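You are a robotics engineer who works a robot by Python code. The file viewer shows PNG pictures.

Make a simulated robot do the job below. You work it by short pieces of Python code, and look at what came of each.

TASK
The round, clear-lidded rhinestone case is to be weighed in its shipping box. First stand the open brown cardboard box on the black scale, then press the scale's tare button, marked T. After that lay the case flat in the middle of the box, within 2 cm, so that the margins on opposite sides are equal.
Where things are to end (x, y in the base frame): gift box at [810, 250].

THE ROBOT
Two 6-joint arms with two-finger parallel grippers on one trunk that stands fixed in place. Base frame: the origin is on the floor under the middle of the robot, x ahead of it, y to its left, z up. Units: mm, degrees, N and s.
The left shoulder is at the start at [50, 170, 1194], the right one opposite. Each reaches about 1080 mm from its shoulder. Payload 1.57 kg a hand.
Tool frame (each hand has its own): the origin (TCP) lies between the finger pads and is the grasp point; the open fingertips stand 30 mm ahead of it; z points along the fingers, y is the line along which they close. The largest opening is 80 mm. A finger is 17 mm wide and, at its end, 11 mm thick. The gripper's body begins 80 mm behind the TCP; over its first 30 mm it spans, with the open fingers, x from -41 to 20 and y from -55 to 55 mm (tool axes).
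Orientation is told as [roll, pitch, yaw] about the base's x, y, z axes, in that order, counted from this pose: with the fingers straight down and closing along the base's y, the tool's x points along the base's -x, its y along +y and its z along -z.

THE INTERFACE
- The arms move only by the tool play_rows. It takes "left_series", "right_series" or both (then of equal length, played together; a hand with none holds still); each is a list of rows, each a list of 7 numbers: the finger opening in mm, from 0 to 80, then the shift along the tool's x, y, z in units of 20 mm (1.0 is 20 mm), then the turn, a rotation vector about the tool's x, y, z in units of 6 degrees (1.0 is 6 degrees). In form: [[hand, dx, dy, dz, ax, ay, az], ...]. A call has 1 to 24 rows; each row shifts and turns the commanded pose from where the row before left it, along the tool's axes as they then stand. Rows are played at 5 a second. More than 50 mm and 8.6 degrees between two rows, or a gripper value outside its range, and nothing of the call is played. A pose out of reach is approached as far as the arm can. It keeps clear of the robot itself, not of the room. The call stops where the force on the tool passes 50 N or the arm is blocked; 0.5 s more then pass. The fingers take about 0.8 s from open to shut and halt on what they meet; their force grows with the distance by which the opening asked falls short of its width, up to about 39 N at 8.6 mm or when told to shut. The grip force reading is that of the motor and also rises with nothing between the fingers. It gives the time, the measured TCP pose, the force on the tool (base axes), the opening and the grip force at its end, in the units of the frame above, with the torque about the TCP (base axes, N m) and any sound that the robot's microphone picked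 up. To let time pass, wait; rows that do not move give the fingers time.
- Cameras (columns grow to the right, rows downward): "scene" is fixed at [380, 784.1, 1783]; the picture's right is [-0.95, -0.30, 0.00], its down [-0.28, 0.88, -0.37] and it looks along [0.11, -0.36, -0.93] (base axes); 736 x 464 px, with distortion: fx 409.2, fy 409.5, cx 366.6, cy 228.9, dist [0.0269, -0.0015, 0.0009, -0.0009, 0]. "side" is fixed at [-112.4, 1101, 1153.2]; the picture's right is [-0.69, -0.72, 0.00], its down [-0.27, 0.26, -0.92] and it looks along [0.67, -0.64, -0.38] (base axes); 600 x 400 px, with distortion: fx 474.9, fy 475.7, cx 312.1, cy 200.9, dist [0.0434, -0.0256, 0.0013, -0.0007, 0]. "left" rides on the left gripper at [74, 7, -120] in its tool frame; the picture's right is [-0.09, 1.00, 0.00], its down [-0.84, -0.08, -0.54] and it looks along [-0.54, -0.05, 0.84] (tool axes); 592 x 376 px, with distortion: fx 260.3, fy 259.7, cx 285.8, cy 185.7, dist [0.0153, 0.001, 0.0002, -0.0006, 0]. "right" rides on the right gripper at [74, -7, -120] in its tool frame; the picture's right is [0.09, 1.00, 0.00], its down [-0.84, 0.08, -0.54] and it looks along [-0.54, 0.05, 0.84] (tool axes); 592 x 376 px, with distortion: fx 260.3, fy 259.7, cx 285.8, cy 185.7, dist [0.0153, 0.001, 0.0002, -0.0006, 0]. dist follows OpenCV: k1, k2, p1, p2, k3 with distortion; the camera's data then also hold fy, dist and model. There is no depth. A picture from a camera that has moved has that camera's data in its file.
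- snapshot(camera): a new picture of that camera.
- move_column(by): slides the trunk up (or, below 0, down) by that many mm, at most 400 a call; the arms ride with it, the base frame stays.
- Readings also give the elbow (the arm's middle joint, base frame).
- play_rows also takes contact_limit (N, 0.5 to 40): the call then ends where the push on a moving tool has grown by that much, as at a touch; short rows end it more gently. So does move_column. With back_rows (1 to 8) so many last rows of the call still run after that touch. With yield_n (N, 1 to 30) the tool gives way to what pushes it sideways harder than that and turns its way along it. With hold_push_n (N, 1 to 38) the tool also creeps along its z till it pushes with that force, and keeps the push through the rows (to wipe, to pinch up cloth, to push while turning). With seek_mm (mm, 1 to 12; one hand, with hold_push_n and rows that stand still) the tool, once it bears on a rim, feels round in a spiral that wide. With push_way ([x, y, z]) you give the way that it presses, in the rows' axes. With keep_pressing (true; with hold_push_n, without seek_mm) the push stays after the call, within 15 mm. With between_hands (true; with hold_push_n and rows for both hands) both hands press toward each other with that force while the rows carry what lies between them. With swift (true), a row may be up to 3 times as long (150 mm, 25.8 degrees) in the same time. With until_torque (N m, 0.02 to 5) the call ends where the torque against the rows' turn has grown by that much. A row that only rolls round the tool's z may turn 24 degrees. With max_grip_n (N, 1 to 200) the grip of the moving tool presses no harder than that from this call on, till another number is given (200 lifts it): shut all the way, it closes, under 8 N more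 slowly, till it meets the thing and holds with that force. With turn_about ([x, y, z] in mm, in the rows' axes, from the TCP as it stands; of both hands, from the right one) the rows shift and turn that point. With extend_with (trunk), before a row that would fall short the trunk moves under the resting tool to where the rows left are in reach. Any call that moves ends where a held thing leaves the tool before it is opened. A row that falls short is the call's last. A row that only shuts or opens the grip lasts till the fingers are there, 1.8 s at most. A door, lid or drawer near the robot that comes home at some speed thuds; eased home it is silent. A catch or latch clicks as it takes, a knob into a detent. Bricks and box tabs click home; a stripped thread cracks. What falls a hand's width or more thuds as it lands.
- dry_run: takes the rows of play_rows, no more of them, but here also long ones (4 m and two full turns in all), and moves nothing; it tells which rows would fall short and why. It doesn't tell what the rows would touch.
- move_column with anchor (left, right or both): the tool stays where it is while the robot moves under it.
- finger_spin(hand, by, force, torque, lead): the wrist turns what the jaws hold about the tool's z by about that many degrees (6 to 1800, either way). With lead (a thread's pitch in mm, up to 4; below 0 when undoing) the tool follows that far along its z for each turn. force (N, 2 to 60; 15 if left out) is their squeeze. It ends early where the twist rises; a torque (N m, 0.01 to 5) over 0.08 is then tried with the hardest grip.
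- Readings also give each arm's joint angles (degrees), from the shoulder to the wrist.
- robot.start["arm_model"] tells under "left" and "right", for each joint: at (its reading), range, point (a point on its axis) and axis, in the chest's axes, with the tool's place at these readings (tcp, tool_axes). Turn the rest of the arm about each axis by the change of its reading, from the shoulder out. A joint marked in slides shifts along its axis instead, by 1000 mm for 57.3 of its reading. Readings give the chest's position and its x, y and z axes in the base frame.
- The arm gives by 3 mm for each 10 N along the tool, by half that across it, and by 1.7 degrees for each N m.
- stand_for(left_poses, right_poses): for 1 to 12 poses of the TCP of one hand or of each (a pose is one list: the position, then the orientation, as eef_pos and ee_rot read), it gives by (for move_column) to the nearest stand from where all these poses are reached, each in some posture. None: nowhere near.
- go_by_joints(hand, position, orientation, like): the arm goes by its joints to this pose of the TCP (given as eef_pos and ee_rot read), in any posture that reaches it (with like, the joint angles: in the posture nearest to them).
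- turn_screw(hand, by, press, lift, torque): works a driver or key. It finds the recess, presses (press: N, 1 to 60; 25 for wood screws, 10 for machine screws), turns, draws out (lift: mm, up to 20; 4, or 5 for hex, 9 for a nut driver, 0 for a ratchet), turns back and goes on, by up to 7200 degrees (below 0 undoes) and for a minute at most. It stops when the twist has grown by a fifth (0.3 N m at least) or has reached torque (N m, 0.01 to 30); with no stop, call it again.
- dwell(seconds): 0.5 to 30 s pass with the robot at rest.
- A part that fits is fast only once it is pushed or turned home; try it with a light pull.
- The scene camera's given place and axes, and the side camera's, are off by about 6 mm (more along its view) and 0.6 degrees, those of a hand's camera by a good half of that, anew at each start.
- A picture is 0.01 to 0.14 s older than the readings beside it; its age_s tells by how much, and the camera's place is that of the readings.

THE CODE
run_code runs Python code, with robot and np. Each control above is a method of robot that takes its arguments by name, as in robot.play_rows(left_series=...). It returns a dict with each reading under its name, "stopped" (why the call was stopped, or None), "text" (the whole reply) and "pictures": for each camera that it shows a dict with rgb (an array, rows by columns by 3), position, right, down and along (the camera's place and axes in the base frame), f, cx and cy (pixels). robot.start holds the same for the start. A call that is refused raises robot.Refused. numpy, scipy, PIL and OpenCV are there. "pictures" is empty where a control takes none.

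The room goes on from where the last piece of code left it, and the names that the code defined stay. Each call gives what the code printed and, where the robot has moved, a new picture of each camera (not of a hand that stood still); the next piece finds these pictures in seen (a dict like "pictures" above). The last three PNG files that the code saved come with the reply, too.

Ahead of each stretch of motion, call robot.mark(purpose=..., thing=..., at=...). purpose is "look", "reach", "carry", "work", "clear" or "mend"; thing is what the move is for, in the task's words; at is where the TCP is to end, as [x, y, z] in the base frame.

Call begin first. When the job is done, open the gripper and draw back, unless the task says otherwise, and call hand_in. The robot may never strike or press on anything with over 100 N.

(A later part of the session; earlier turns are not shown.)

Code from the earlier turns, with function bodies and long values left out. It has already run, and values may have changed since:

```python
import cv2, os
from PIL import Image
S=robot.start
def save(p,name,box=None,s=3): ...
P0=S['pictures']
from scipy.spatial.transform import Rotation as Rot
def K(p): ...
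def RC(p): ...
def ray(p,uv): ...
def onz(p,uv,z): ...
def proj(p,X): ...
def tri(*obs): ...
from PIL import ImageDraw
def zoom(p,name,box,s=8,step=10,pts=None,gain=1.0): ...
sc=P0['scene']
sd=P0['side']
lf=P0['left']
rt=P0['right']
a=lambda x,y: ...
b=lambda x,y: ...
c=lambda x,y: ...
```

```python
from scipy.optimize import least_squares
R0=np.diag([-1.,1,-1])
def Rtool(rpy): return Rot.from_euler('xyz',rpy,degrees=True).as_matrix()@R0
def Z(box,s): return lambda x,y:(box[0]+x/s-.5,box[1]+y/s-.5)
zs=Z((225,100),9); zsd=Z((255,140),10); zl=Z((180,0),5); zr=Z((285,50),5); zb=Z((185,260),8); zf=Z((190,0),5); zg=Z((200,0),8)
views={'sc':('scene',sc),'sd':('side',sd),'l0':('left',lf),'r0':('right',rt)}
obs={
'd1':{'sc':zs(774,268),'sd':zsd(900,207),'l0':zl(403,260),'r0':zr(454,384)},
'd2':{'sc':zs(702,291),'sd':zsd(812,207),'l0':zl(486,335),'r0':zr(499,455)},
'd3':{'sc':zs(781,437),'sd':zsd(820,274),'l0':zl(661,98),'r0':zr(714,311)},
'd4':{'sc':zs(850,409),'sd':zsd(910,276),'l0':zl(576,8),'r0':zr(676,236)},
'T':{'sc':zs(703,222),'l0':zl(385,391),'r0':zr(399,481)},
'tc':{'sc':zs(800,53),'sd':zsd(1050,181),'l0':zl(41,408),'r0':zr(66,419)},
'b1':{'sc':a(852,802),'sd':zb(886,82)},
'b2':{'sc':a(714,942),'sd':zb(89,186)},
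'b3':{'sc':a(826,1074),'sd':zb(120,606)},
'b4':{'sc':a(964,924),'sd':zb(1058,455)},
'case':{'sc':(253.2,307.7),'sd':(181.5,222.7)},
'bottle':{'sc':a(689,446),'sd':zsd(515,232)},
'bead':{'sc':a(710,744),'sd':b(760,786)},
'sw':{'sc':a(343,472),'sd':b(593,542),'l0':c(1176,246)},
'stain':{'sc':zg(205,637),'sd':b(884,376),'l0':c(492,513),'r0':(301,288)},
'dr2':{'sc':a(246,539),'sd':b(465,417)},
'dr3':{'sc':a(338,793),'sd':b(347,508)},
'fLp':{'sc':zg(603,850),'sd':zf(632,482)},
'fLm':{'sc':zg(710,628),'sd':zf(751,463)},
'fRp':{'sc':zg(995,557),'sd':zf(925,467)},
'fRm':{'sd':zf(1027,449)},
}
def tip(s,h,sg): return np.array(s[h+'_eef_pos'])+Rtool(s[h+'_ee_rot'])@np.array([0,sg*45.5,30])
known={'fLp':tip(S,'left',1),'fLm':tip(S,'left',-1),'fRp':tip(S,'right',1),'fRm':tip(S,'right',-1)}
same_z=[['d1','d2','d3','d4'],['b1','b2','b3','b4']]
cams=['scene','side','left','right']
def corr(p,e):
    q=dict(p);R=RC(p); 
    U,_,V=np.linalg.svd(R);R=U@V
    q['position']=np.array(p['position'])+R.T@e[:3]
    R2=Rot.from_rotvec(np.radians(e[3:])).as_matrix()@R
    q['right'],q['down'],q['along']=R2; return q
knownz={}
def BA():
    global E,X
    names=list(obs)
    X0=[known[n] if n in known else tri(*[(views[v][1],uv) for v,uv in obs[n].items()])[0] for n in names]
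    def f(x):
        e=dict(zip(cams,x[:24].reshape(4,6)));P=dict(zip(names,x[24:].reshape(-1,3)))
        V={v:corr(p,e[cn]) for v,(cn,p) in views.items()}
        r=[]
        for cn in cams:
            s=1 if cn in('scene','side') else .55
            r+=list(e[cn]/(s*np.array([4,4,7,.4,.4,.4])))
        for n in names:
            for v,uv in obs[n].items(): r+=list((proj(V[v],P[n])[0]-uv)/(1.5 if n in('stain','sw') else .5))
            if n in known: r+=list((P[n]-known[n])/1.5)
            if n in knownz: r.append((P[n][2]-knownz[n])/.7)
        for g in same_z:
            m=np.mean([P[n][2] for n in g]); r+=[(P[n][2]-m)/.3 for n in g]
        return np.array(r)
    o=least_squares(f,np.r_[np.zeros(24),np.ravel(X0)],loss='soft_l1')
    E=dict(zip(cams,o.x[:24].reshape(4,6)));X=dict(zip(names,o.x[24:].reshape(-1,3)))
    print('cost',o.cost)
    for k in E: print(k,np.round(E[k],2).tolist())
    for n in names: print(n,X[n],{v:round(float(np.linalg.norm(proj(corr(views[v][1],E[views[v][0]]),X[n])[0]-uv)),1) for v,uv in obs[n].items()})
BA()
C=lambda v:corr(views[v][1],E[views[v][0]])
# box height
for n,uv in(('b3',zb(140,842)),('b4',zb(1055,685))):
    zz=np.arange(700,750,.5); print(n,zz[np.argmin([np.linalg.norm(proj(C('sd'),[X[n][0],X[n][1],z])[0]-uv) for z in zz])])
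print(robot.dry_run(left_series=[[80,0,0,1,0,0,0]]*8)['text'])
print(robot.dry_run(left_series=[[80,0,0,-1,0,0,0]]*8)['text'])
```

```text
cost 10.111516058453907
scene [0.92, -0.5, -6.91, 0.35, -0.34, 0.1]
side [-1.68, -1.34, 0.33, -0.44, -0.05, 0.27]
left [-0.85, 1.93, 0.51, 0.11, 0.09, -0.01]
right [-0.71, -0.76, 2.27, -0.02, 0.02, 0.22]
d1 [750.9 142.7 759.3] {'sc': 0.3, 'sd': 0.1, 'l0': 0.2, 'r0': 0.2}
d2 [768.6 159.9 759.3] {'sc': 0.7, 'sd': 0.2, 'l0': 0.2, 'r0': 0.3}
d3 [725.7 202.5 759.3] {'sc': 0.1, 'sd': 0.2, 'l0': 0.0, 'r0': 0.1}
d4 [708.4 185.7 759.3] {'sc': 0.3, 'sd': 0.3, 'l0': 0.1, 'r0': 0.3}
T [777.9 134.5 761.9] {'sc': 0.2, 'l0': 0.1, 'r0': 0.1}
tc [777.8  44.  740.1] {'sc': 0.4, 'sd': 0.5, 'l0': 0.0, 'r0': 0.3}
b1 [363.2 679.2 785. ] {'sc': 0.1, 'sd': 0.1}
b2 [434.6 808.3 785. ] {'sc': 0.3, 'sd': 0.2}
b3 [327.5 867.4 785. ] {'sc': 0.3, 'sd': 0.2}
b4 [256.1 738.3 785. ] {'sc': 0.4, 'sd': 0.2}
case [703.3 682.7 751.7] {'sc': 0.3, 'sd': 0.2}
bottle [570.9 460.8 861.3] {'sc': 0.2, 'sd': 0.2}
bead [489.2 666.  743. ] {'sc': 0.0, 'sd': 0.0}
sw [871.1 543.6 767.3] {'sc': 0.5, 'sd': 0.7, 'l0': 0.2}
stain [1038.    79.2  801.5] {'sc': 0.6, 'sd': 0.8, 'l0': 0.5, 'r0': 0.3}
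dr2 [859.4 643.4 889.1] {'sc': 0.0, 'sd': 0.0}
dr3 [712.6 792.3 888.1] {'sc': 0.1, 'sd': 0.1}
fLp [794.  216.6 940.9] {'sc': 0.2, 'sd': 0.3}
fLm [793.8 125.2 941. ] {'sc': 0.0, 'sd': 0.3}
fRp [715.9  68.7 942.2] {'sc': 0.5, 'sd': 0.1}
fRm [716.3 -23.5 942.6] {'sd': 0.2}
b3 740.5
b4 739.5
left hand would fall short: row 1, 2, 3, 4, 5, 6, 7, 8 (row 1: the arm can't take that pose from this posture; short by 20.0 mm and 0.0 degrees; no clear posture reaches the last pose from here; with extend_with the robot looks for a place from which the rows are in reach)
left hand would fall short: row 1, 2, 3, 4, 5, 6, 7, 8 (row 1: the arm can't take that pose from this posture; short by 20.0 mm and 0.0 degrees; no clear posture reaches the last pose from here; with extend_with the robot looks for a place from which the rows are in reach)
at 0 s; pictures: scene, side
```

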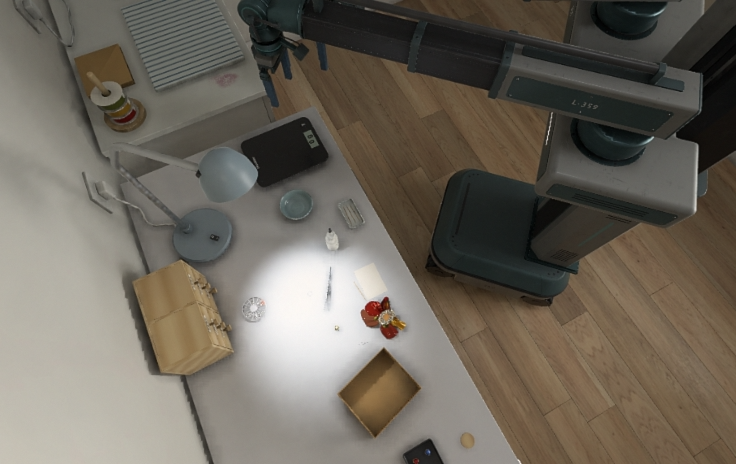

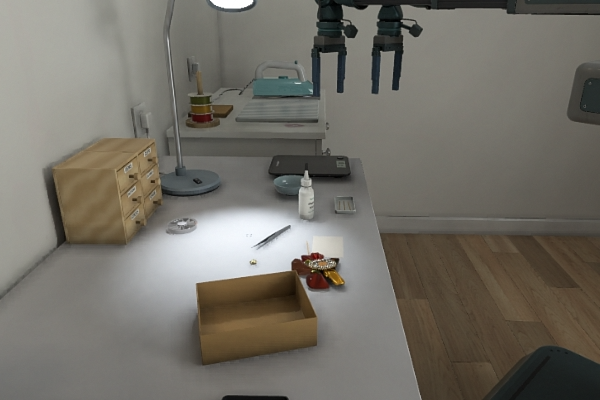

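```python
# lamp rim circle fit
rim_sd=[zf(92,5),zf(110,32),zf(150,52),zf(215,62),zf(280,52),zf(320,30),zf(333,5)]
rim_sc=[a(473,280),a(462,320),a(425,352),a(375,367),a(335,360)]
def circ(x,n=360):
    t=np.linspace(0,2*np.pi,n);R=Rot.from_rotvec([x[4],x[5],0]).as_matrix()
    return x[:3]+(x[3]*np.c_[np.cos(t),np.sin(t),0*t])@R.T
def f(x):
    r=[]
    for v,pp in(('sd',rim_sd),('sc',rim_sc)):
        q=proj(C(v),circ(x,3000)); r+=[np.min(np.linalg.norm(q-u,axis=1)) for u in pp]
    return r
for init in([.3,.3],[0,0],[-.2,.3]):
    o=least_squares(f,[700,527,1165,55]+init,diff_step=1e-4,x_scale=[1,1,1,1,.01,.01]);print(np.round(o.x,2).tolist(),o.cost,circ(o.x)[:,2].min())
print('lamp elbow',tri((C('sc'),a(45,200)),(C('sd'),b(500,90))),tri((C('sc'),a(45,255)),(C('sd'),b(500,90))))
print('lamp foot',tri((C('sc'),a(252,438)),(C('sd'),b(541,503))))
print('bowl',tri((C('sc'),a(589,374)),(C('sd'),zsd(372,415))))
print('brooch',tri((C('sc'),a(860,713)),(C('sd'),b(968,791))))
print('knobs',tri((C('sc'),a(385,745)),(C('sd'),b(428,665))),tri((C('sc'),a(343,633)),(C('sd'),b(478,607))))
def ortho(p,name,x0,x1,y0,y1,z,s=3,pts=(),gain=1.3):
    xs=np.arange(x0,x1,1/s);ys=np.arange(y1,y0,-1/s)
    G=np.stack(np.meshgrid(xs,ys),-1).reshape(-1,2)
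    uv=proj(p,np.c_[G,np.full(len(G),z)]).reshape(len(ys),len(xs),2).astype(np.float32)
    im=cv2.remap(p['rgb'],uv[...,0],uv[...,1],cv2.INTER_CUBIC)
    im=Image.fromarray(np.clip(im*gain,0,255).astype(np.uint8));d=ImageDraw.Draw(im)
    for x in range((x0//20+1)*20,x1,20): d.line([(x-x0)*s,0,(x-x0)*s,8],fill='red');d.text(((x-x0)*s,8),str(x),fill='red')
    for y in range((y0//20+1)*20,y1,20): d.line([0,(y1-y)*s,8,(y1-y)*s],fill='red');d.text((10,(y1-y)*s-4),str(y),fill='red')
    for q in pts:
        u,v=(q[0]-x0)*s,(y1-q[1])*s;d.ellipse([u-2,v-2,u+2,v+2],fill=(0,255,0))
    im.save(name)
def rect(cn,ang,L,W,n=12):
    u=np.array([np.cos(np.radians(ang)),np.sin(np.radians(ang))]);v=np.array([-u[1],u[0]])
    cs=[np.array(cn)+i*L/2*u+j*W/2*v for i,j in((-1,-1),(1,-1),(1,1),(-1,1),(-1,-1))]
    return np.vstack([np.linspace(cs[i],cs[i+1],n,endpoint=False) for i in range(4)])
ortho(C('l0'),'a.png',640,960,60,380,759.3,3,rect((810,250),44.7,148,122))
ortho(C('sc'),'b.png',200,1050,0,950,745,1)
zoom(sc,'c.png',(230,0,530,120),4,step=20,gain=2)
```

```text
[689.51, 539.53, 1165.72, 44.33, 0.27, 0.37] 0.5780858907992584 1146.3943705341608
[689.45, 539.56, 1165.76, 44.33, 0.27, 0.37] 0.5783779938450155 1146.3853417231849
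[689.59, 539.45, 1165.67, 44.34, 0.26, 0.36] 0.5782173564114295 1146.412173961345
lamp elbow (array([ 973.2,  517.9, 1104.9]), [5.0, 4.0]) (array([ 945.3,  545. , 1107. ]), [1.2, 0.9])
lamp foot (array([956.3, 540.1, 777.9]), [0.1, 0.1])
bowl (array([699.2, 389. , 770.5]), [0.3, 0.3])
brooch (array([376.9, 607. , 762.7]), [0.1, 0.1])
knobs (array([738.7, 747.3, 763.7]), [0.3, 0.4]) (array([811.9, 673.8, 762.6]), [0.0, 0.0])
at 0 s; pictures: a.png, b.png, c.png
```

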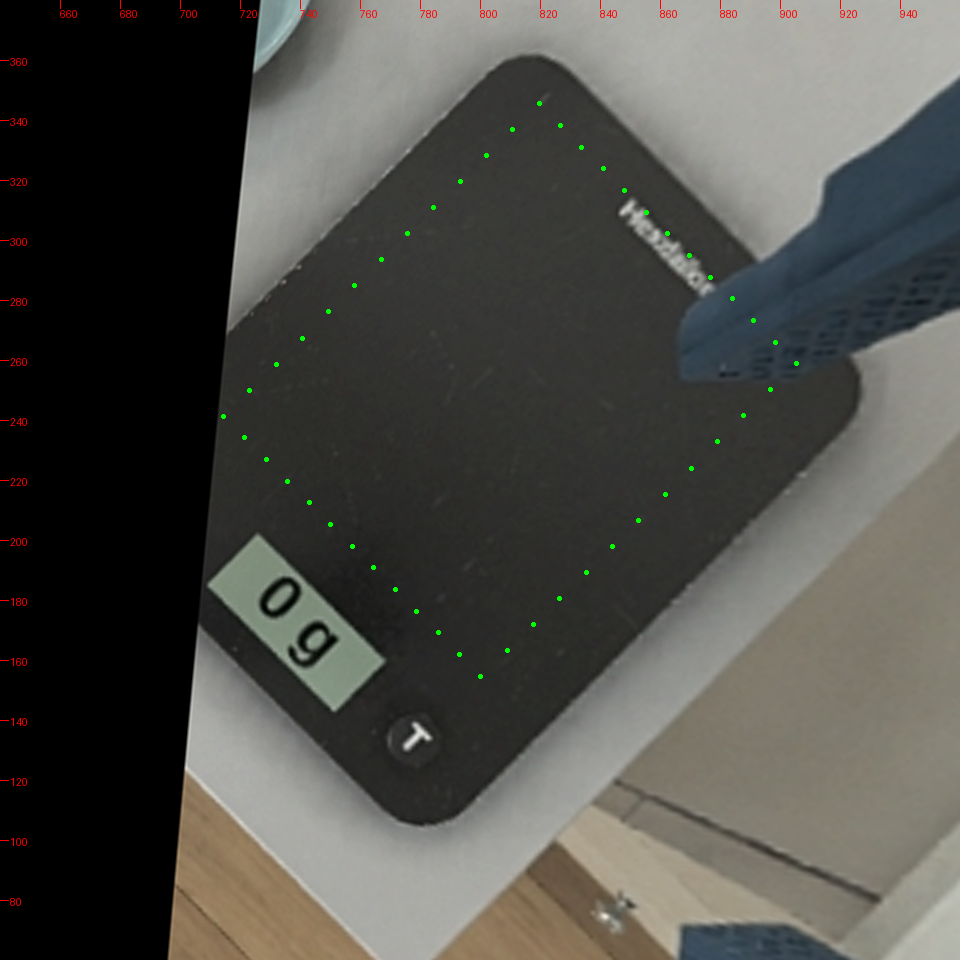

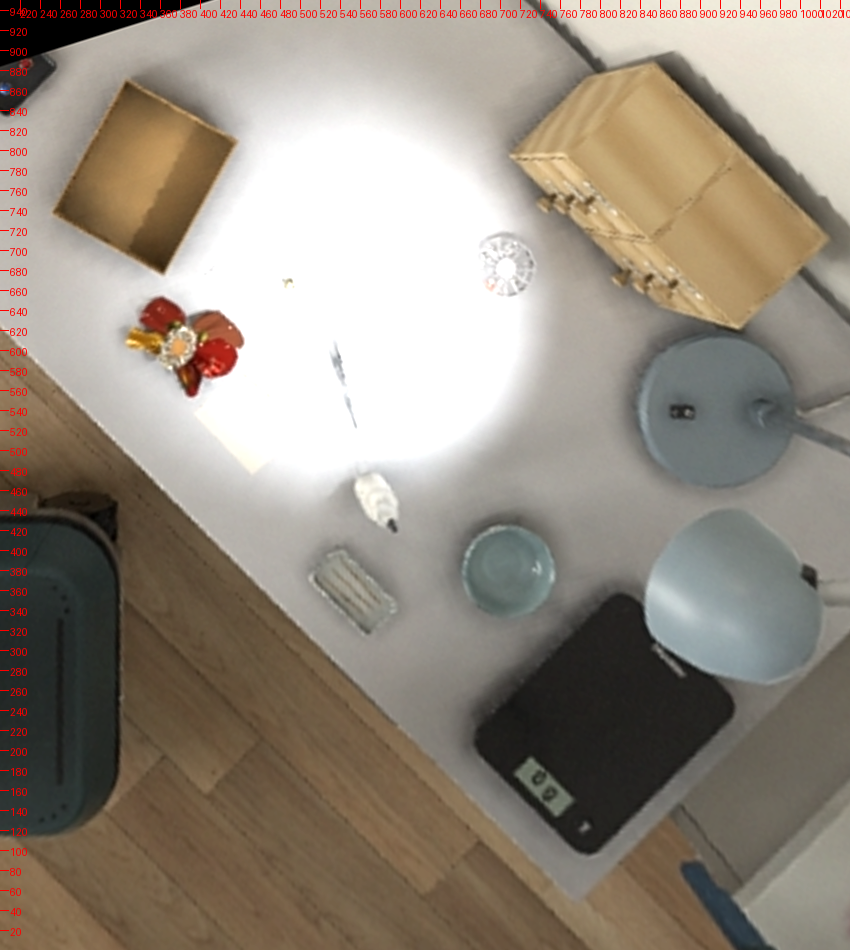

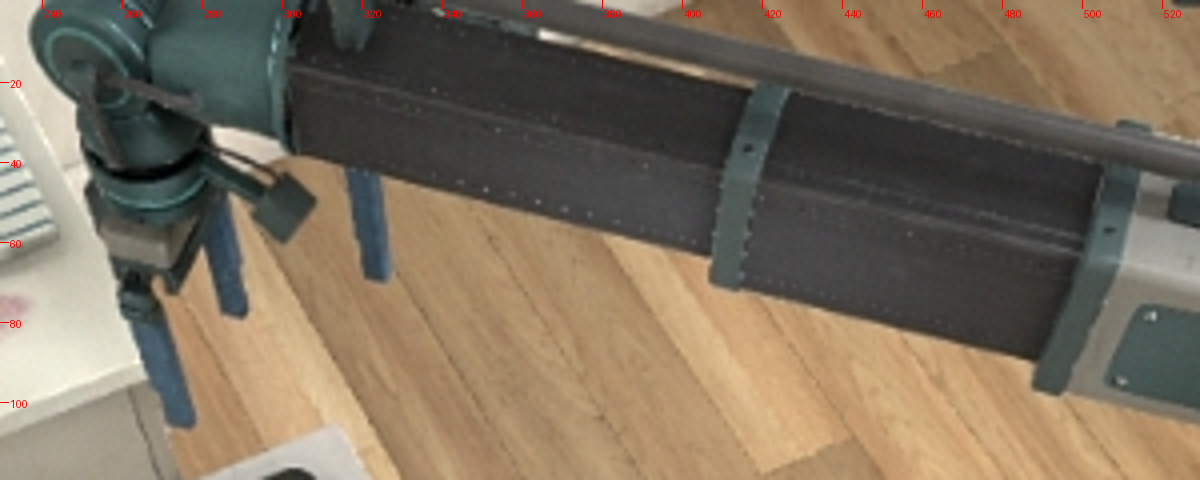

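```python
from scipy.interpolate import CubicSpline
o_,d_=ray(C('sc'),(420,14)); print('rod',o_+d_*(170-o_[1])/d_[1])
last=S
def show(r):
    global last
    last=r
    print('stopped',r['stopped'],'t',r['t'])
    for h in('left','right'): print(h,r[h+'_eef_pos'],r[h+'_ee_rot'],'F',r[h+'_ft_force'],'M',r[h+'_torque'],'w',r[h+'_grip_width'],r[h+'_grip_force'])
    for l in r['text'].split('\n'):
        if not l.startswith(('left_','right_','t:','chest','trunk')): print('  >',l)
    return r
def prof(n,k=None):
    k=k or max(1,min(4,n//3))
    v=np.minimum(1,np.minimum(np.arange(1,n+1),np.arange(n,0,-1))/(k+.5)); return np.r_[0,np.cumsum(v)/v.sum()]
def rows(h,to,yaw,w,via=(),n=None,step=38,w0=None,start=None):
    p0=np.array(last[h+'_eef_pos'] if start is None else start[0],float); e0=np.array(last[h+'_ee_rot'] if start is None else start[1],float)
    pts=np.array([p0[:2],*via,to[:2]],float)
    s=np.r_[0,np.cumsum(np.linalg.norm(np.diff(pts,axis=0),axis=1)+1e-6)]
    dense=CubicSpline(s,pts,bc_type='natural')(np.linspace(0,s[-1],400))
    sl=np.r_[0,np.cumsum(np.linalg.norm(np.diff(dense,axis=0),axis=1))]
    if n is None:
        n=1
        while n<24 and (np.diff(prof(n)).max()*sl[-1]>step or np.diff(prof(n)).max()*abs(yaw-e0[2])>7): n+=1
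    u=prof(n); xy=np.c_[np.interp(u*sl[-1],sl,dense[:,0]),np.interp(u*sl[-1],sl,dense[:,1])]
    ys=e0[2]+u*(yaw-e0[2]); out=[]
    for i in range(n):
        R=Rtool([0,0,ys[i]]); d=R.T@np.r_[xy[i+1]-xy[i],0]
        out.append([float(w),d[0]/20,d[1]/20,0,0,0,-(ys[i+1]-ys[i])/6])
    return [[float(x) for x in r] for r in out]
g=(X['b3']+X['b4'])/2
rr=rows('left',g,61.05,36,via=[(525,470)],step=42)
print(len(rr),robot.dry_run(left_series=rr)['text'])
# later poses, checked at this height
for to,yaw,w in(((777.9,134.5),44.7,0),((777.9,134.5),0,0),((777.9,134.5),-45,0),((810,250),45,80)):
    print(to,yaw,robot.dry_run(left_series=rows('left',to,yaw,w))['text'])
```

```text
rod [ 470.7  170.  1257.1]
23 left hand would fall short: row 14 (row 14: the arm can't take that pose from this posture; short by 10.0 mm and 1.0 degrees; another posture of the arm reaches the last pose; with extend_with the robot looks for a place from which the rows are in reach)
(777.9, 134.5) 44.7 every row is in reach
(777.9, 134.5) 0 every row is in reach
(777.9, 134.5) -45 every row is in reach
(810, 250) 45 every row is in reach
at 0 s; pictures: scene, side
```

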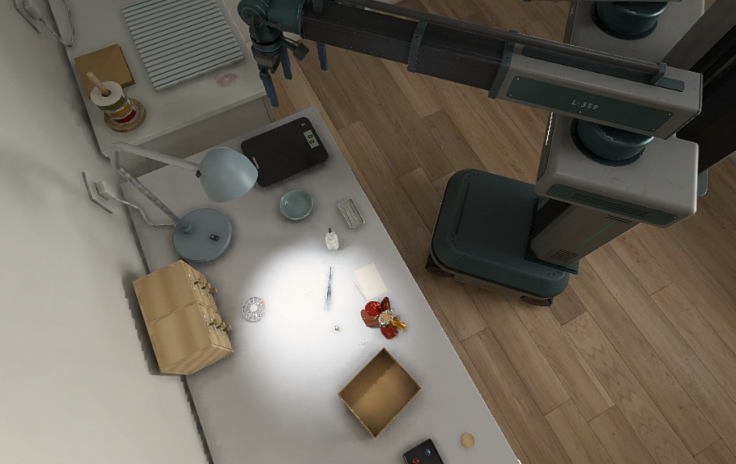

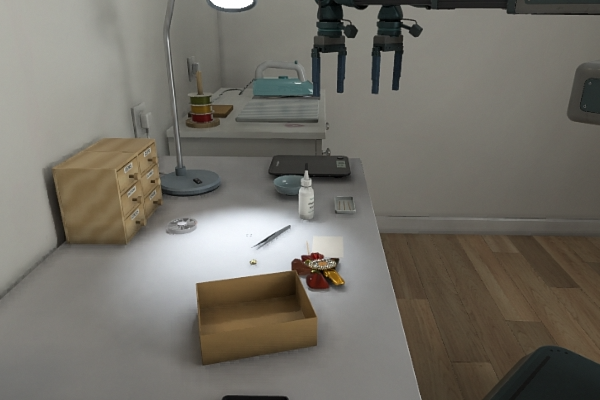

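```python
print(np.round(rr,2).tolist())
for via in ([(525,470)],[(530,475)],[(520,465)],[]):
  for k in (0,1):
    r2=np.array(rows('left',g,61.05,36,via=via,n=24))
    if k: r2[:,3]+=0.9/20/24
    print(via,k,robot.dry_run(left_series=r2.tolist())['text'][:170])
```

```text
[[36.0, 0.32, 0.33, 0.0, 0.0, 0.0, -0.12], [36.0, 0.63, 0.68, 0.0, 0.0, 0.0, -0.23], [36.0, 0.92, 1.04, 0.0, 0.0, 0.0, -0.35], [36.0, 1.17, 1.43, 0.0, 0.0, 0.0, -0.47], [36.0, 1.23, 1.67, 0.0, 0.0, 0.0, -0.52], [36.0, 1.13, 1.75, 0.0, 0.0, 0.0, -0.52], [36.0, 1.02, 1.81, 0.0, 0.0, 0.0, -0.52], [36.0, 0.9, 1.88, 0.0, 0.0, 0.0, -0.52], [36.0, 0.77, 1.93, 0.0, 0.0, 0.0, -0.52], [36.0, 0.64, 1.98, 0.0, 0.0, 0.0, -0.52], [36.0, 0.49, 2.02, 0.0, 0.0, 0.0, -0.52], [36.0, 0.34, 2.05, 0.0, 0.0, 0.0, -0.52], [36.0, 0.19, 2.07, 0.0, 0.0, 0.0, -0.52], [36.0, 0.05, 2.08, 0.0, 0.0, 0.0, -0.52], [36.0, -0.09, 2.08, 0.0, 0.0, 0.0, -0.52], [36.0, -0.23, 2.07, 0.0, 0.0, 0.0, -0.52], [36.0, -0.37, 2.05, 0.0, 0.0, 0.0, -0.52], [36.0, -0.5, 2.02, 0.0, 0.0, 0.0, -0.52], [36.0, -0.62, 1.99, 0.0, 0.0, 0.0, -0.52], [36.0, -0.65, 1.73, 0.0, 0.0, 0.0, -0.47], [36.0, -0.55, 1.27, 0.0, 0.0, 0.0, -0.35], [36.0, -0.4, 0.83, 0.0, 0.0, 0.0, -0.23], [36.0, -0.21, 0.41, 0.0, 0.0, 0.0, -0.12]]
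[(525, 470)] 0 left hand would fall short: row 16, 20 (row 16: the arm can't take that pose from this posture; short by 41.0 mm and 3.0 degrees; another posture of the arm reaches the l
[(525, 470)] 1 left hand would fall short: row 16, 20 (row 16: the arm can't take that pose from this posture; short by 41.0 mm and 3.0 degrees; another posture of the arm reaches the l
[(530, 475)] 0 left hand would fall short: row 16, 20 (row 16: the arm can't take that pose from this posture; short by 31.0 mm and 2.0 degrees; another posture of the arm reaches the l
[(530, 475)] 1 left hand would fall short: row 16, 20 (row 16: the arm can't take that pose from this posture; short by 31.0 mm and 2.0 degrees; another posture of the arm reaches the l
[(520, 465)] 0 left hand would fall short: row 16, 20 (row 16: the arm can't take that pose from this posture; short by 41.0 mm and 3.0 degrees; another posture of the arm reaches the l
[(520, 465)] 1 left hand would fall short: row 16, 20 (row 16: the arm can't take that pose from this posture; short by 41.0 mm and 3.0 degrees; another posture of the arm reaches the l
[] 0 left hand would fall short: row 16, 20 (row 16: the arm can't take that pose from this posture; short by 31.0 mm and 2.0 degrees; another posture of the arm reaches the l
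[] 1 left hand would fall short: row 16, 20 (row 16: the arm can't take that pose from this posture; short by 31.0 mm and 2.0 degrees; another posture of the arm reaches the l
at 0 s; pictures: scene, side
```

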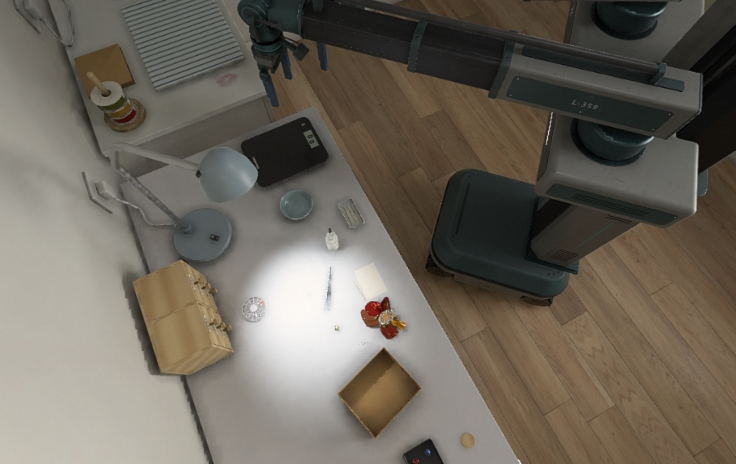

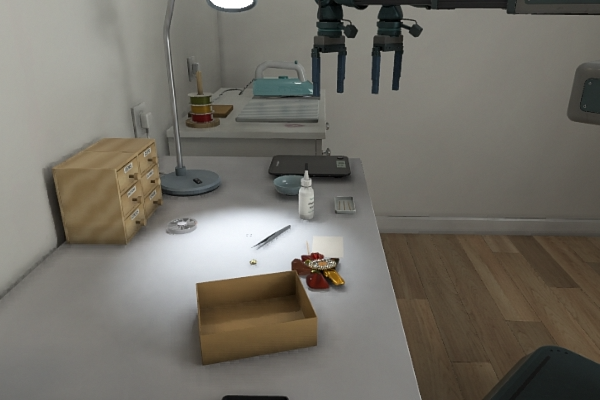

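```python
def dr(r,h='left'):
    t=robot.dry_run(**{h+'_series':np.array(r).tolist()})['text']; return t.replace("the arm can't take that pose from this posture; ",'')[:130]
for yaw in (0,30,61,90):
    print('yaw',yaw,dr(rows('left',g,yaw,36,via=[(525,470)],n=24)))
for dz in (-4,-2,-1,2,4):
    r2=np.array(rows('left',g,61.05,36,via=[(525,470)],n=24)); r2[:,3]+=dz/20/24
    print('dz',dz,dr(r2))
for n in (20,21,22,10,4):
    print('n',n,dr(rows('left',g,61.05,36,via=[(525,470)],n=n)))
print('right wall',dr(rows('left',(X['b1']+X['b2'])/2,61.05,36,via=[(535,470)])))
print(robot.stand_for(left_poses=[[g[0],g[1],790,0,0,61]])['text'])
```

```text
yaw 0 left hand would fall short: row 16, 20 (row 16: short by 41.0 mm and 0.0 degrees; another posture of the arm reaches the last pose
yaw 30 left hand would fall short: row 16, 20 (row 16: short by 31.0 mm and 1.0 degrees; another posture of the arm reaches the last pose
yaw 61 left hand would fall short: row 16, 20 (row 16: short by 41.0 mm and 3.0 degrees; another posture of the arm reaches the last pose
yaw 90 left hand would fall short: row 16, 20 (row 16: short by 41.0 mm and 4.0 degrees; another posture of the arm reaches the last pose
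dz -4 left hand would fall short: row 13, 16 (row 13: short by 40.0 mm and 3.0 degrees; no clear posture reaches the last pose from here
dz -2 left hand would fall short: row 14 (row 14: short by 38.0 mm and 3.0 degrees; no clear posture reaches the last pose from here; wi
dz -1 left hand would fall short: row 16, 20 (row 16: short by 41.0 mm and 3.0 degrees; another posture of the arm reaches the last pose
dz 2 every row is in reach
dz 4 left hand would fall short: row 5, 16, 20 (row 5: short by 11.0 mm and 1.0 degrees; no clear posture reaches the last pose from he
n 20 left hand would fall short: row 14 (row 14: short by 12.0 mm and 1.0 degrees; another posture of the arm reaches the last pose; wi
n 21 left hand would fall short: row 14 (row 14: short by 11.0 mm and 1.0 degrees; another posture of the arm reaches the last pose; wi
n 22 left hand would fall short: row 14 (row 14: short by 11.0 mm and 1.0 degrees; another posture of the arm reaches the last pose; wi
n 10 left hand would fall short: row 7, 8, 9 (row 7: short by 61.0 mm and 5.0 degrees; another posture of the arm reaches the last pose
n 4 left hand would fall short: row 3, 4 (row 3: short by 12.0 mm and 1.0 degrees; another posture of the arm reaches the last pose; w
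right wall left hand would fall short: row 16, 20 (row 16: short by 25.0 mm and 2.0 degrees; another posture of the arm reaches the last pose
by: None
at 0 s; pictures: scene, side
```

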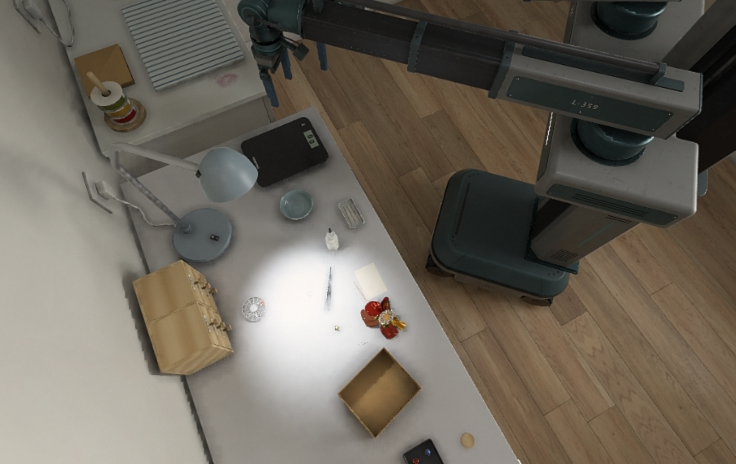

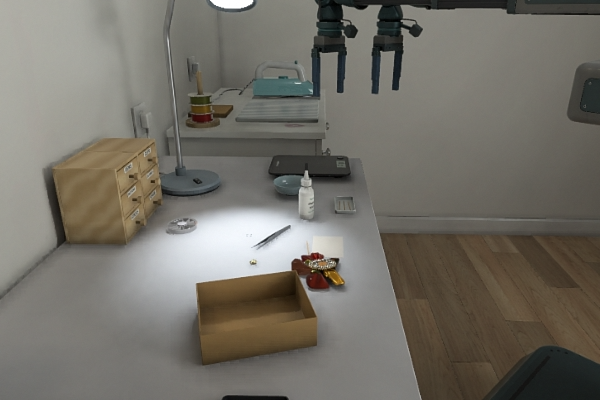

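```python
def clean(r,h='left'):
    r=np.array(r); wgt=np.linalg.norm(r[:,1:3],axis=1)+1e-9; wgt/=wgt.sum()
    for dz in (0,.7,-.7,1.4,-1.4,2,-2,2.6,-2.6,3.2,-3.2):
        q=r.copy(); q[:,3]+=dz/20*wgt
        t=dr(q,h)
        if t.startswith('every'): print('dz',dz,'rows',len(q)); return q.tolist()
    raise RuntimeError(t)
rr=clean(rows('left',g,61.05,36,via=[(525,470)],n=24))
robot.mark(purpose='reach',thing='open brown cardboard box',at=[float(g[0]),float(g[1]),786])
r=show(robot.play_rows(left_series=rr))
```

```text
dz 1.4 rows 24
stopped None t 5.0
left [311.1, 764.8, 972.7] [-0.3, -0.1, 57.5] F [-0.2, -0.3, 0.4] M [0.01, -0.02, 0.0] w 35.9 0.0
right [716.1, 23.6, 972.9] [-0.1, 0.1, 0.1] F [-0.3, 0.9, -0.5] M [0.01, -0.03, -0.02] w 80.0 0.0
  > left hand out of reach, approached as far as the arm can: row 22 (row 22: the arm can't take that pose from this posture; short by 18.0 mm and 1.0 degrees)
  > left joints allow a turn about the tool's z of: [160.0, -180.0]
at 5 s; pictures: scene, left, side
```

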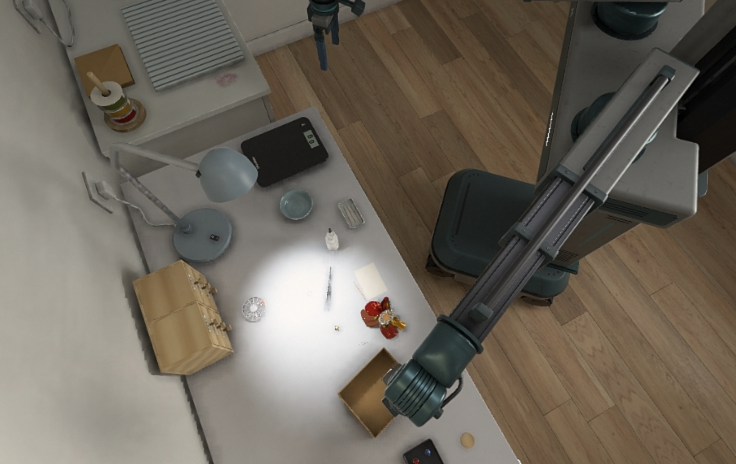

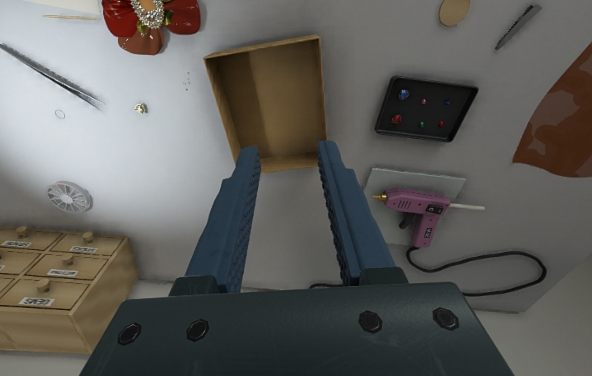

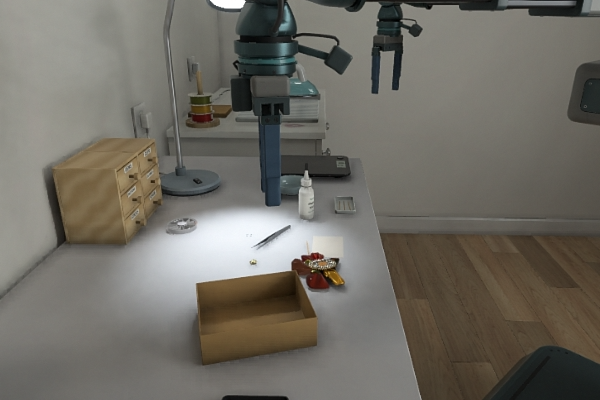

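```python
print(r['text'])
P1=dict(seen); r1=r
views['l1']=('left',P1['left']);views['sd1']=('side',P1['side'])
zoom(P1['left'],'a.png',(190,20,350,185),6,pts=proj(C('l1'),[X[k] for k in('b1','b2','b3','b4')]),gain=1.6)
zoom(P1['left'],'b.png',(35,90,165,230),8,pts=proj(C('l1'),[X[k] for k in('case','bead')]),gain=1.2)
zoom(P1['side'],'c.png',(230,150,320,220),10,pts=proj(C('sd1'),[tip(r,'left',.517),tip(r,'left',-.517)]),gain=1.5)
```

```text
t: 5.0
left_eef_pos: [311.1, 764.8, 972.7]
left_ee_rot: [-0.3, -0.1, 57.5]
left_ft_force: [-0.2, -0.3, 0.4]
left_torque: [0.01, -0.02, 0.0]
left_grip_width: 35.9
left_grip_force: 0.0
left_joint angles: [66.3, 0.0, 5.8, 8.5, 0.3, -90.0, -8.7]
left_elbow: [267.9, 672.8, 1192.9]
left hand out of reach, approached as far as the arm can: row 22 (row 22: the arm can't take that pose from this posture; short by 18.0 mm and 1.0 degrees)
right_eef_pos: [716.1, 23.6, 972.9]
right_ee_rot: [-0.1, 0.1, 0.1]
right_ft_force: [-0.3, 0.9, -0.5]
right_torque: [0.01, -0.03, -0.02]
right_grip_width: 80.0
right_grip_force: 0.0
right_joint angles: [-16.1, 0.0, 7.5, 9.3, 0.0, -90.1, 16.1]
right_elbow: [617.1, -6.1, 1191.8]
left joints allow a turn about the tool's z of: [160.0, -180.0]
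trunk travel left (down, up): [-699.0, 271.0]
chest position: [0.5, 0.7, 1193.5]
chest axes: [[1.0, 0.0001, -0.001], [-0.0001, 1.0, -0.0012], [0.001, 0.0012, 1.0]]
at 5 s; pictures: a.png, b.png, c.png
```

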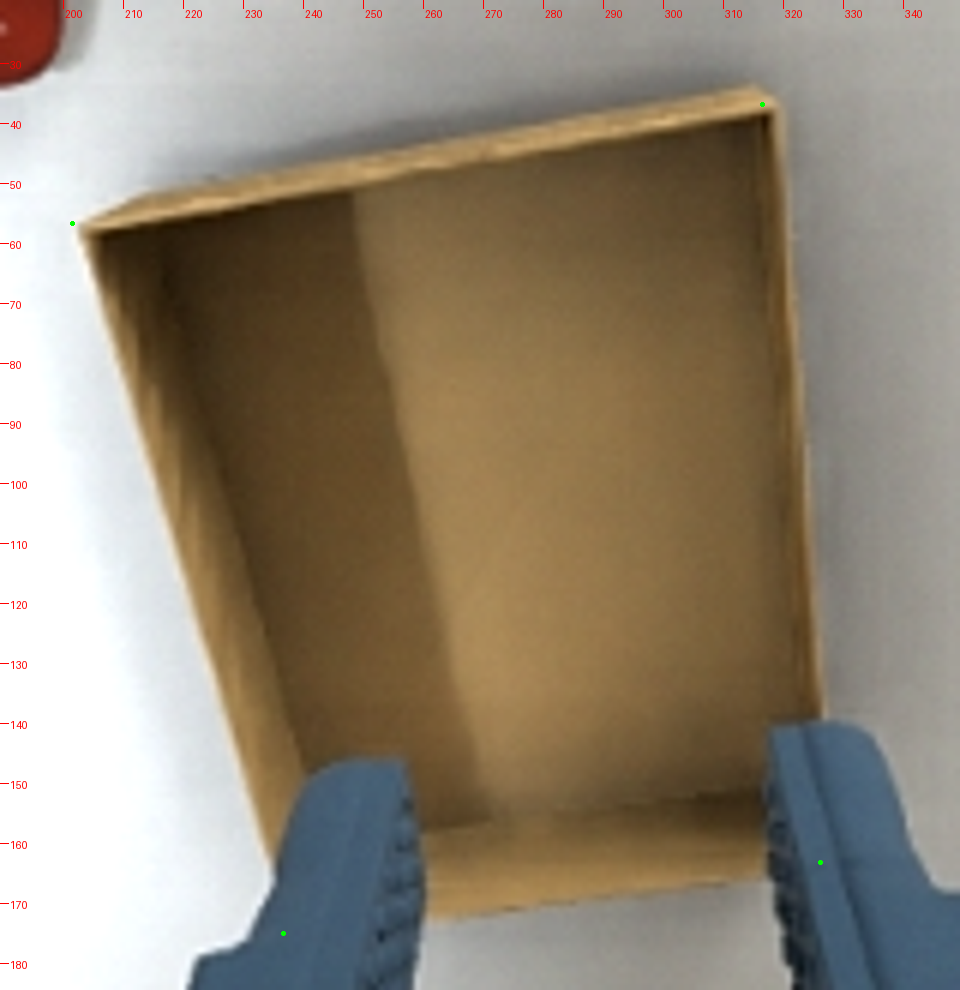

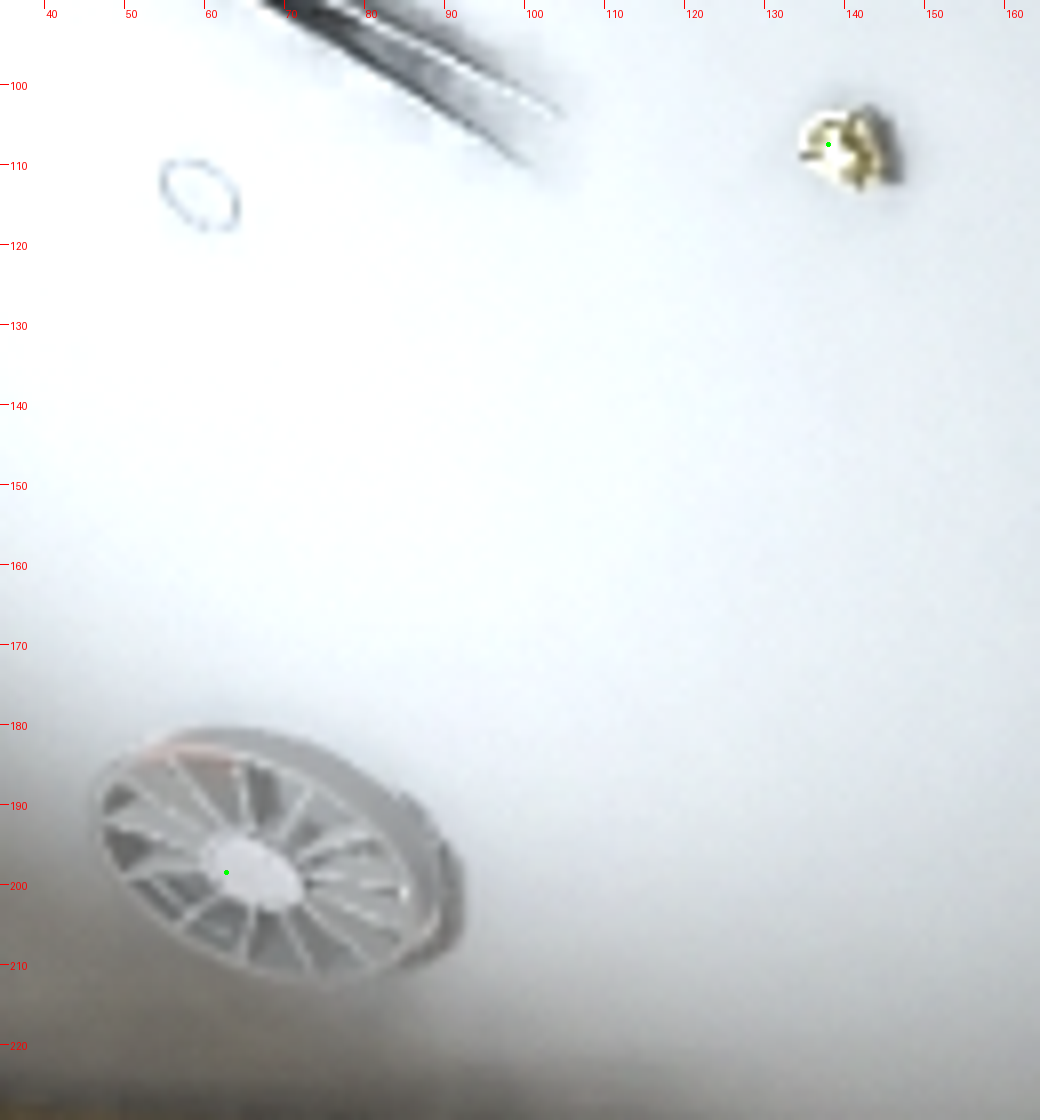

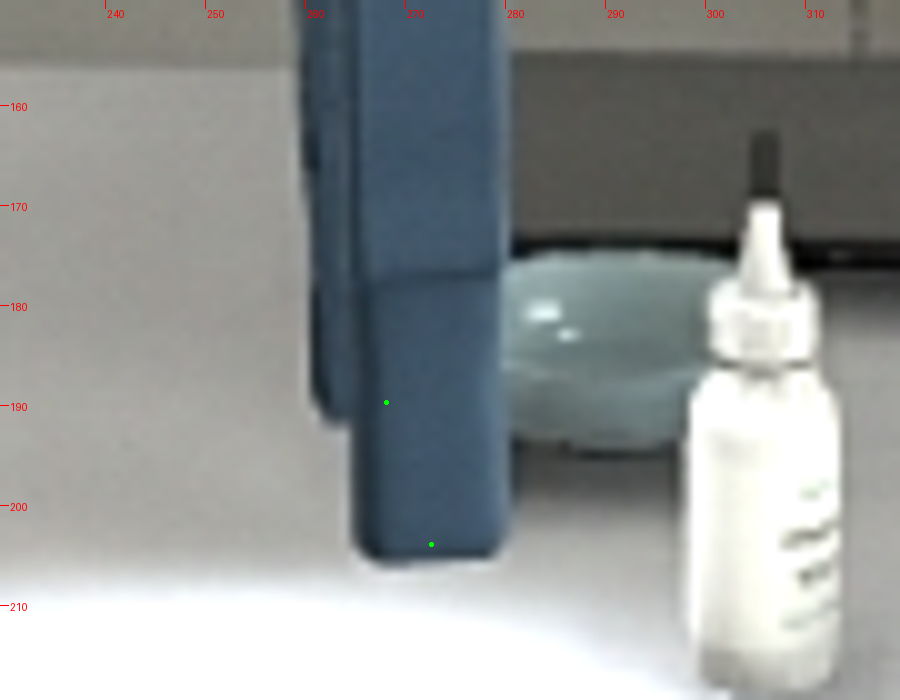

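```python
z1=Z((190,20),6);z2=Z((35,90),8);z3=Z((230,150),10)
obs['b1']['l1']=z1(78,229);obs['b4']['l1']=z1(782,102);obs['case']['l1']=z2(252,872);obs['bead']['l1']=z2(842,148)
obs['f1']={'sd1':z3(429,552)};known['f1']=tip(r1,'left',.517)
BA()
g=(X['b3']+X['b4'])/2; bc=np.mean([X[k] for k in('b1','b2','b3','b4')],0)
u=(X['b2']-X['b1']+X['b3']-X['b4']); byaw=np.degrees(np.arctan2(u[1],u[0])); print(g,bc,byaw)
zt=X['b1'][2]
e=[onz(C('l1'),z1(*q),zt) for q in((782,102),(826,718),(78,229),(273,875),(428,921),(766,877))]
print(np.array(e)); print([np.degrees(np.arctan2(*(e[j]-e[i])[1::-1])) for i,j in((0,1),(2,3),(2,0),(4,5))])
print('case rim',[np.linalg.norm(onz(C('l1'),z2(*q),X['case'][2])-X['case']).round(1) for q in((90,800),(190,745),(438,905),(330,985),(180,935),(340,795))])
```

```text
cost 12.504267279521525
scene [0.74, -0.15, -9.93, 0.36, -0.41, 0.18]
side [-1.26, -3.31, -3.01, -0.32, -0.04, 0.38]
left [-0.13, 1.04, 0.18, 0.2, 0.3, -0.04]
right [-1.05, -1.17, 1.88, -0.04, 0.04, 0.18]
d1 [750.5 142.4 758.8] {'sc': 0.3, 'sd': 0.1, 'l0': 0.2, 'r0': 0.2}
d2 [768.3 159.6 758.9] {'sc': 0.6, 'sd': 0.2, 'l0': 0.3, 'r0': 0.3}
d3 [725.3 202.4 758.8] {'sc': 0.1, 'sd': 0.2, 'l0': 0.0, 'r0': 0.0}
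d4 [708.  185.6 758.8] {'sc': 0.3, 'sd': 0.2, 'l0': 0.1, 'r0': 0.3}
T [777.6 134.1 761.4] {'sc': 0.1, 'l0': 0.1, 'r0': 0.1}
tc [777.3  43.5 739.7] {'sc': 0.5, 'sd': 0.6, 'l0': 0.1, 'r0': 0.3}
b1 [362.1 679.9 786.1] {'sc': 0.3, 'sd': 0.5, 'l1': 0.3}
b2 [432.6 809.6 786.2] {'sc': 0.3, 'sd': 0.2}
b3 [325.4 868.7 786.1] {'sc': 0.3, 'sd': 0.2}
b4 [253.6 739.4 786.2] {'sc': 0.6, 'sd': 0.3, 'l1': 0.2}
case [701.7 684.1 751.3] {'sc': 0.4, 'sd': 0.4, 'l1': 0.2}
bottle [569.8 461.5 861.8] {'sc': 0.2, 'sd': 0.2}
bead [487.8 666.8 743.4] {'sc': 0.1, 'sd': 0.0, 'l1': 0.1}
sw [871.8 543.9 765.6] {'sc': 0.2, 'sd': 0.5, 'l0': 0.2}
stain [1038.7   78.4  800.5] {'sc': 0.6, 'sd': 0.7, 'l0': 0.2, 'r0': 0.1}
dr2 [859.1 644.6 888.7] {'sc': 0.0, 'sd': 0.0}
dr3 [711.6 793.8 888.3] {'sc': 0.1, 'sd': 0.1}
fLp [794.  216.7 940.8] {'sc': 0.2, 'sd': 0.3}
fLm [793.8 125.2 940.9] {'sc': 0.0, 'sd': 0.3}
fRp [715.8  68.5 942.3] {'sc': 0.5, 'sd': 0.1}
fRm [716.3 -23.6 942.7] {'sd': 0.2}
f1 [291.5 777.6 942.4] {'sd1': 0.0}
[289.5 804.1 786.2] [343.4 774.4 786.2] 61.211005307730204
[[253.4 739.5 786.1]
 [307.9 838.1 786.1]
 [362.5 679.9 786.1]
 [425.7 794.8 786.1]
 [406.1 824.8 786.1]
 [339.  861.9 786.1]]
[np.float64(61.02869494050142), np.float64(61.186577051834824), np.float64(151.347312177296), np.float64(151.0345688479025)]
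case rim [np.float64(28.8), np.float64(30.6), np.float64(34.8), np.float64(29.1), np.float64(26.6), np.float64(32.2)]
at 5 s; pictures: none, as the robot has not moved
```

```python
gp=np.array([290.1,803.8])
robot.mark(purpose='reach',thing='open brown cardboard box',at=[290.1,803.8,785])
r=show(robot.play_rows(left_series=clean(rows('left',gp,61.15,36,n=3))))
assert np.linalg.norm(np.array(r['left_eef_pos'][:2])-gp)<4
r=show(robot.move_column(by=785-r['left_eef_pos'][2]))
```

```text
dz -1.4 rows 3
stopped None t 6.6
left [293.0, 803.9, 972.3] [0.1, 0.1, 61.5] F [0.1, 0.0, 0.3] M [-0.02, -0.01, 0.0] w 35.9 0.0
right [716.0, 23.4, 973.0] [-0.1, 0.1, 0.1] F [-0.4, 1.3, 1.1] M [-0.03, 0.0, -0.03] w 80.0 0.1
  > left joints allow a turn about the tool's z of: [160.0, -180.0]
stopped None t 9.1
left [292.9, 804.6, 785.0] [0.1, 0.1, 61.5] F [0.6, -0.3, -1.1] M [0.03, 0.01, 0.03] w 35.9 0.0
right [715.8, 22.8, 784.6] [-0.1, 0.1, 0.1] F [-0.6, -0.5, -0.6] M [-0.01, -0.03, 0.01] w 80.0 0.1
at 9 s; pictures: scene, right, left, side
```

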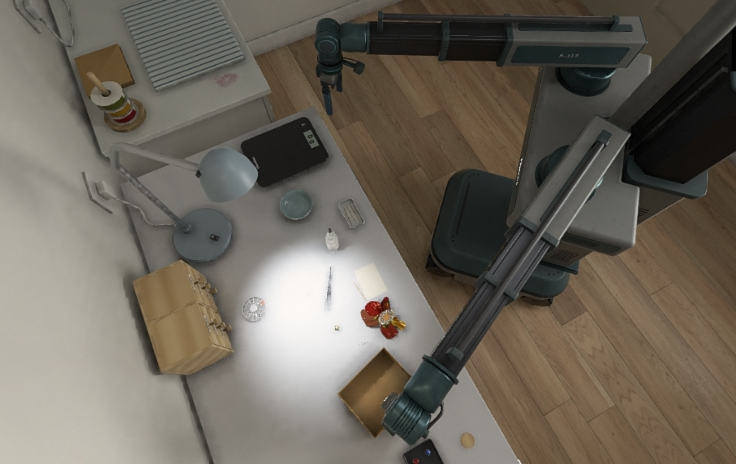

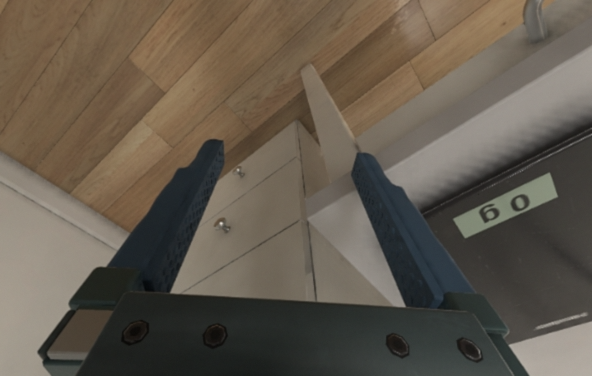

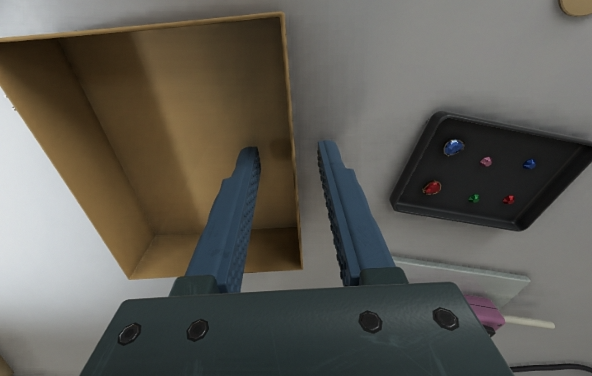

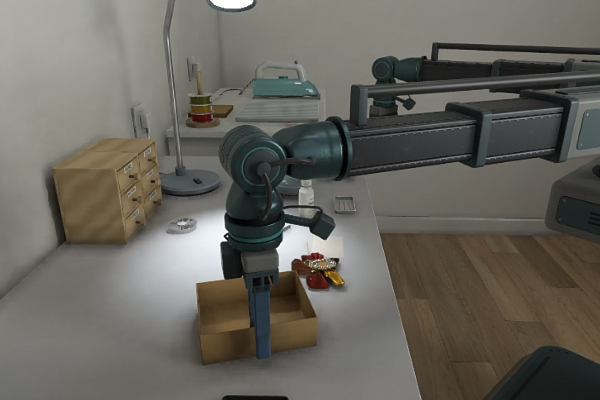

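```python
P2=dict(seen); r2=r
views['l2']=('left',P2['left']);views['r2']=('right',P2['right'])
r=show(robot.play_rows(left_series=[[0,0,0,0,0,0,0]],max_grip_n=22))
assert r['left_grip_width']<5
robot.mark(purpose='carry',thing='open brown cardboard box',at=[768,293,804])
r=show(robot.move_column(by=52))
```

```text
stopped None t 11.4
left [293.1, 802.8, 784.5] [0.0, 0.2, 61.5] F [0.3, 0.0, 0.3] M [0.03, 0.03, 0.0] w 0.7 19.1
right [715.5, 23.2, 785.0] [-0.1, 0.1, 0.1] F [-0.4, -0.5, -0.1] M [0.01, 0.0, 0.01] w 80.0 0.0
  > left joints allow a turn about the tool's z of: [160.0, -180.0]
stopped None t 12.7
left [293.3, 803.2, 836.5] [0.0, 0.2, 61.5] F [0.5, -0.2, 0.1] M [0.04, 0.04, -0.02] w 0.7 19.1
right [716.6, 22.8, 836.8] [-0.1, 0.1, 0.1] F [0.4, 0.2, 1.2] M [0.02, -0.03, 0.0] w 80.0 0.0
at 13 s; pictures: scene, right, left, side
```

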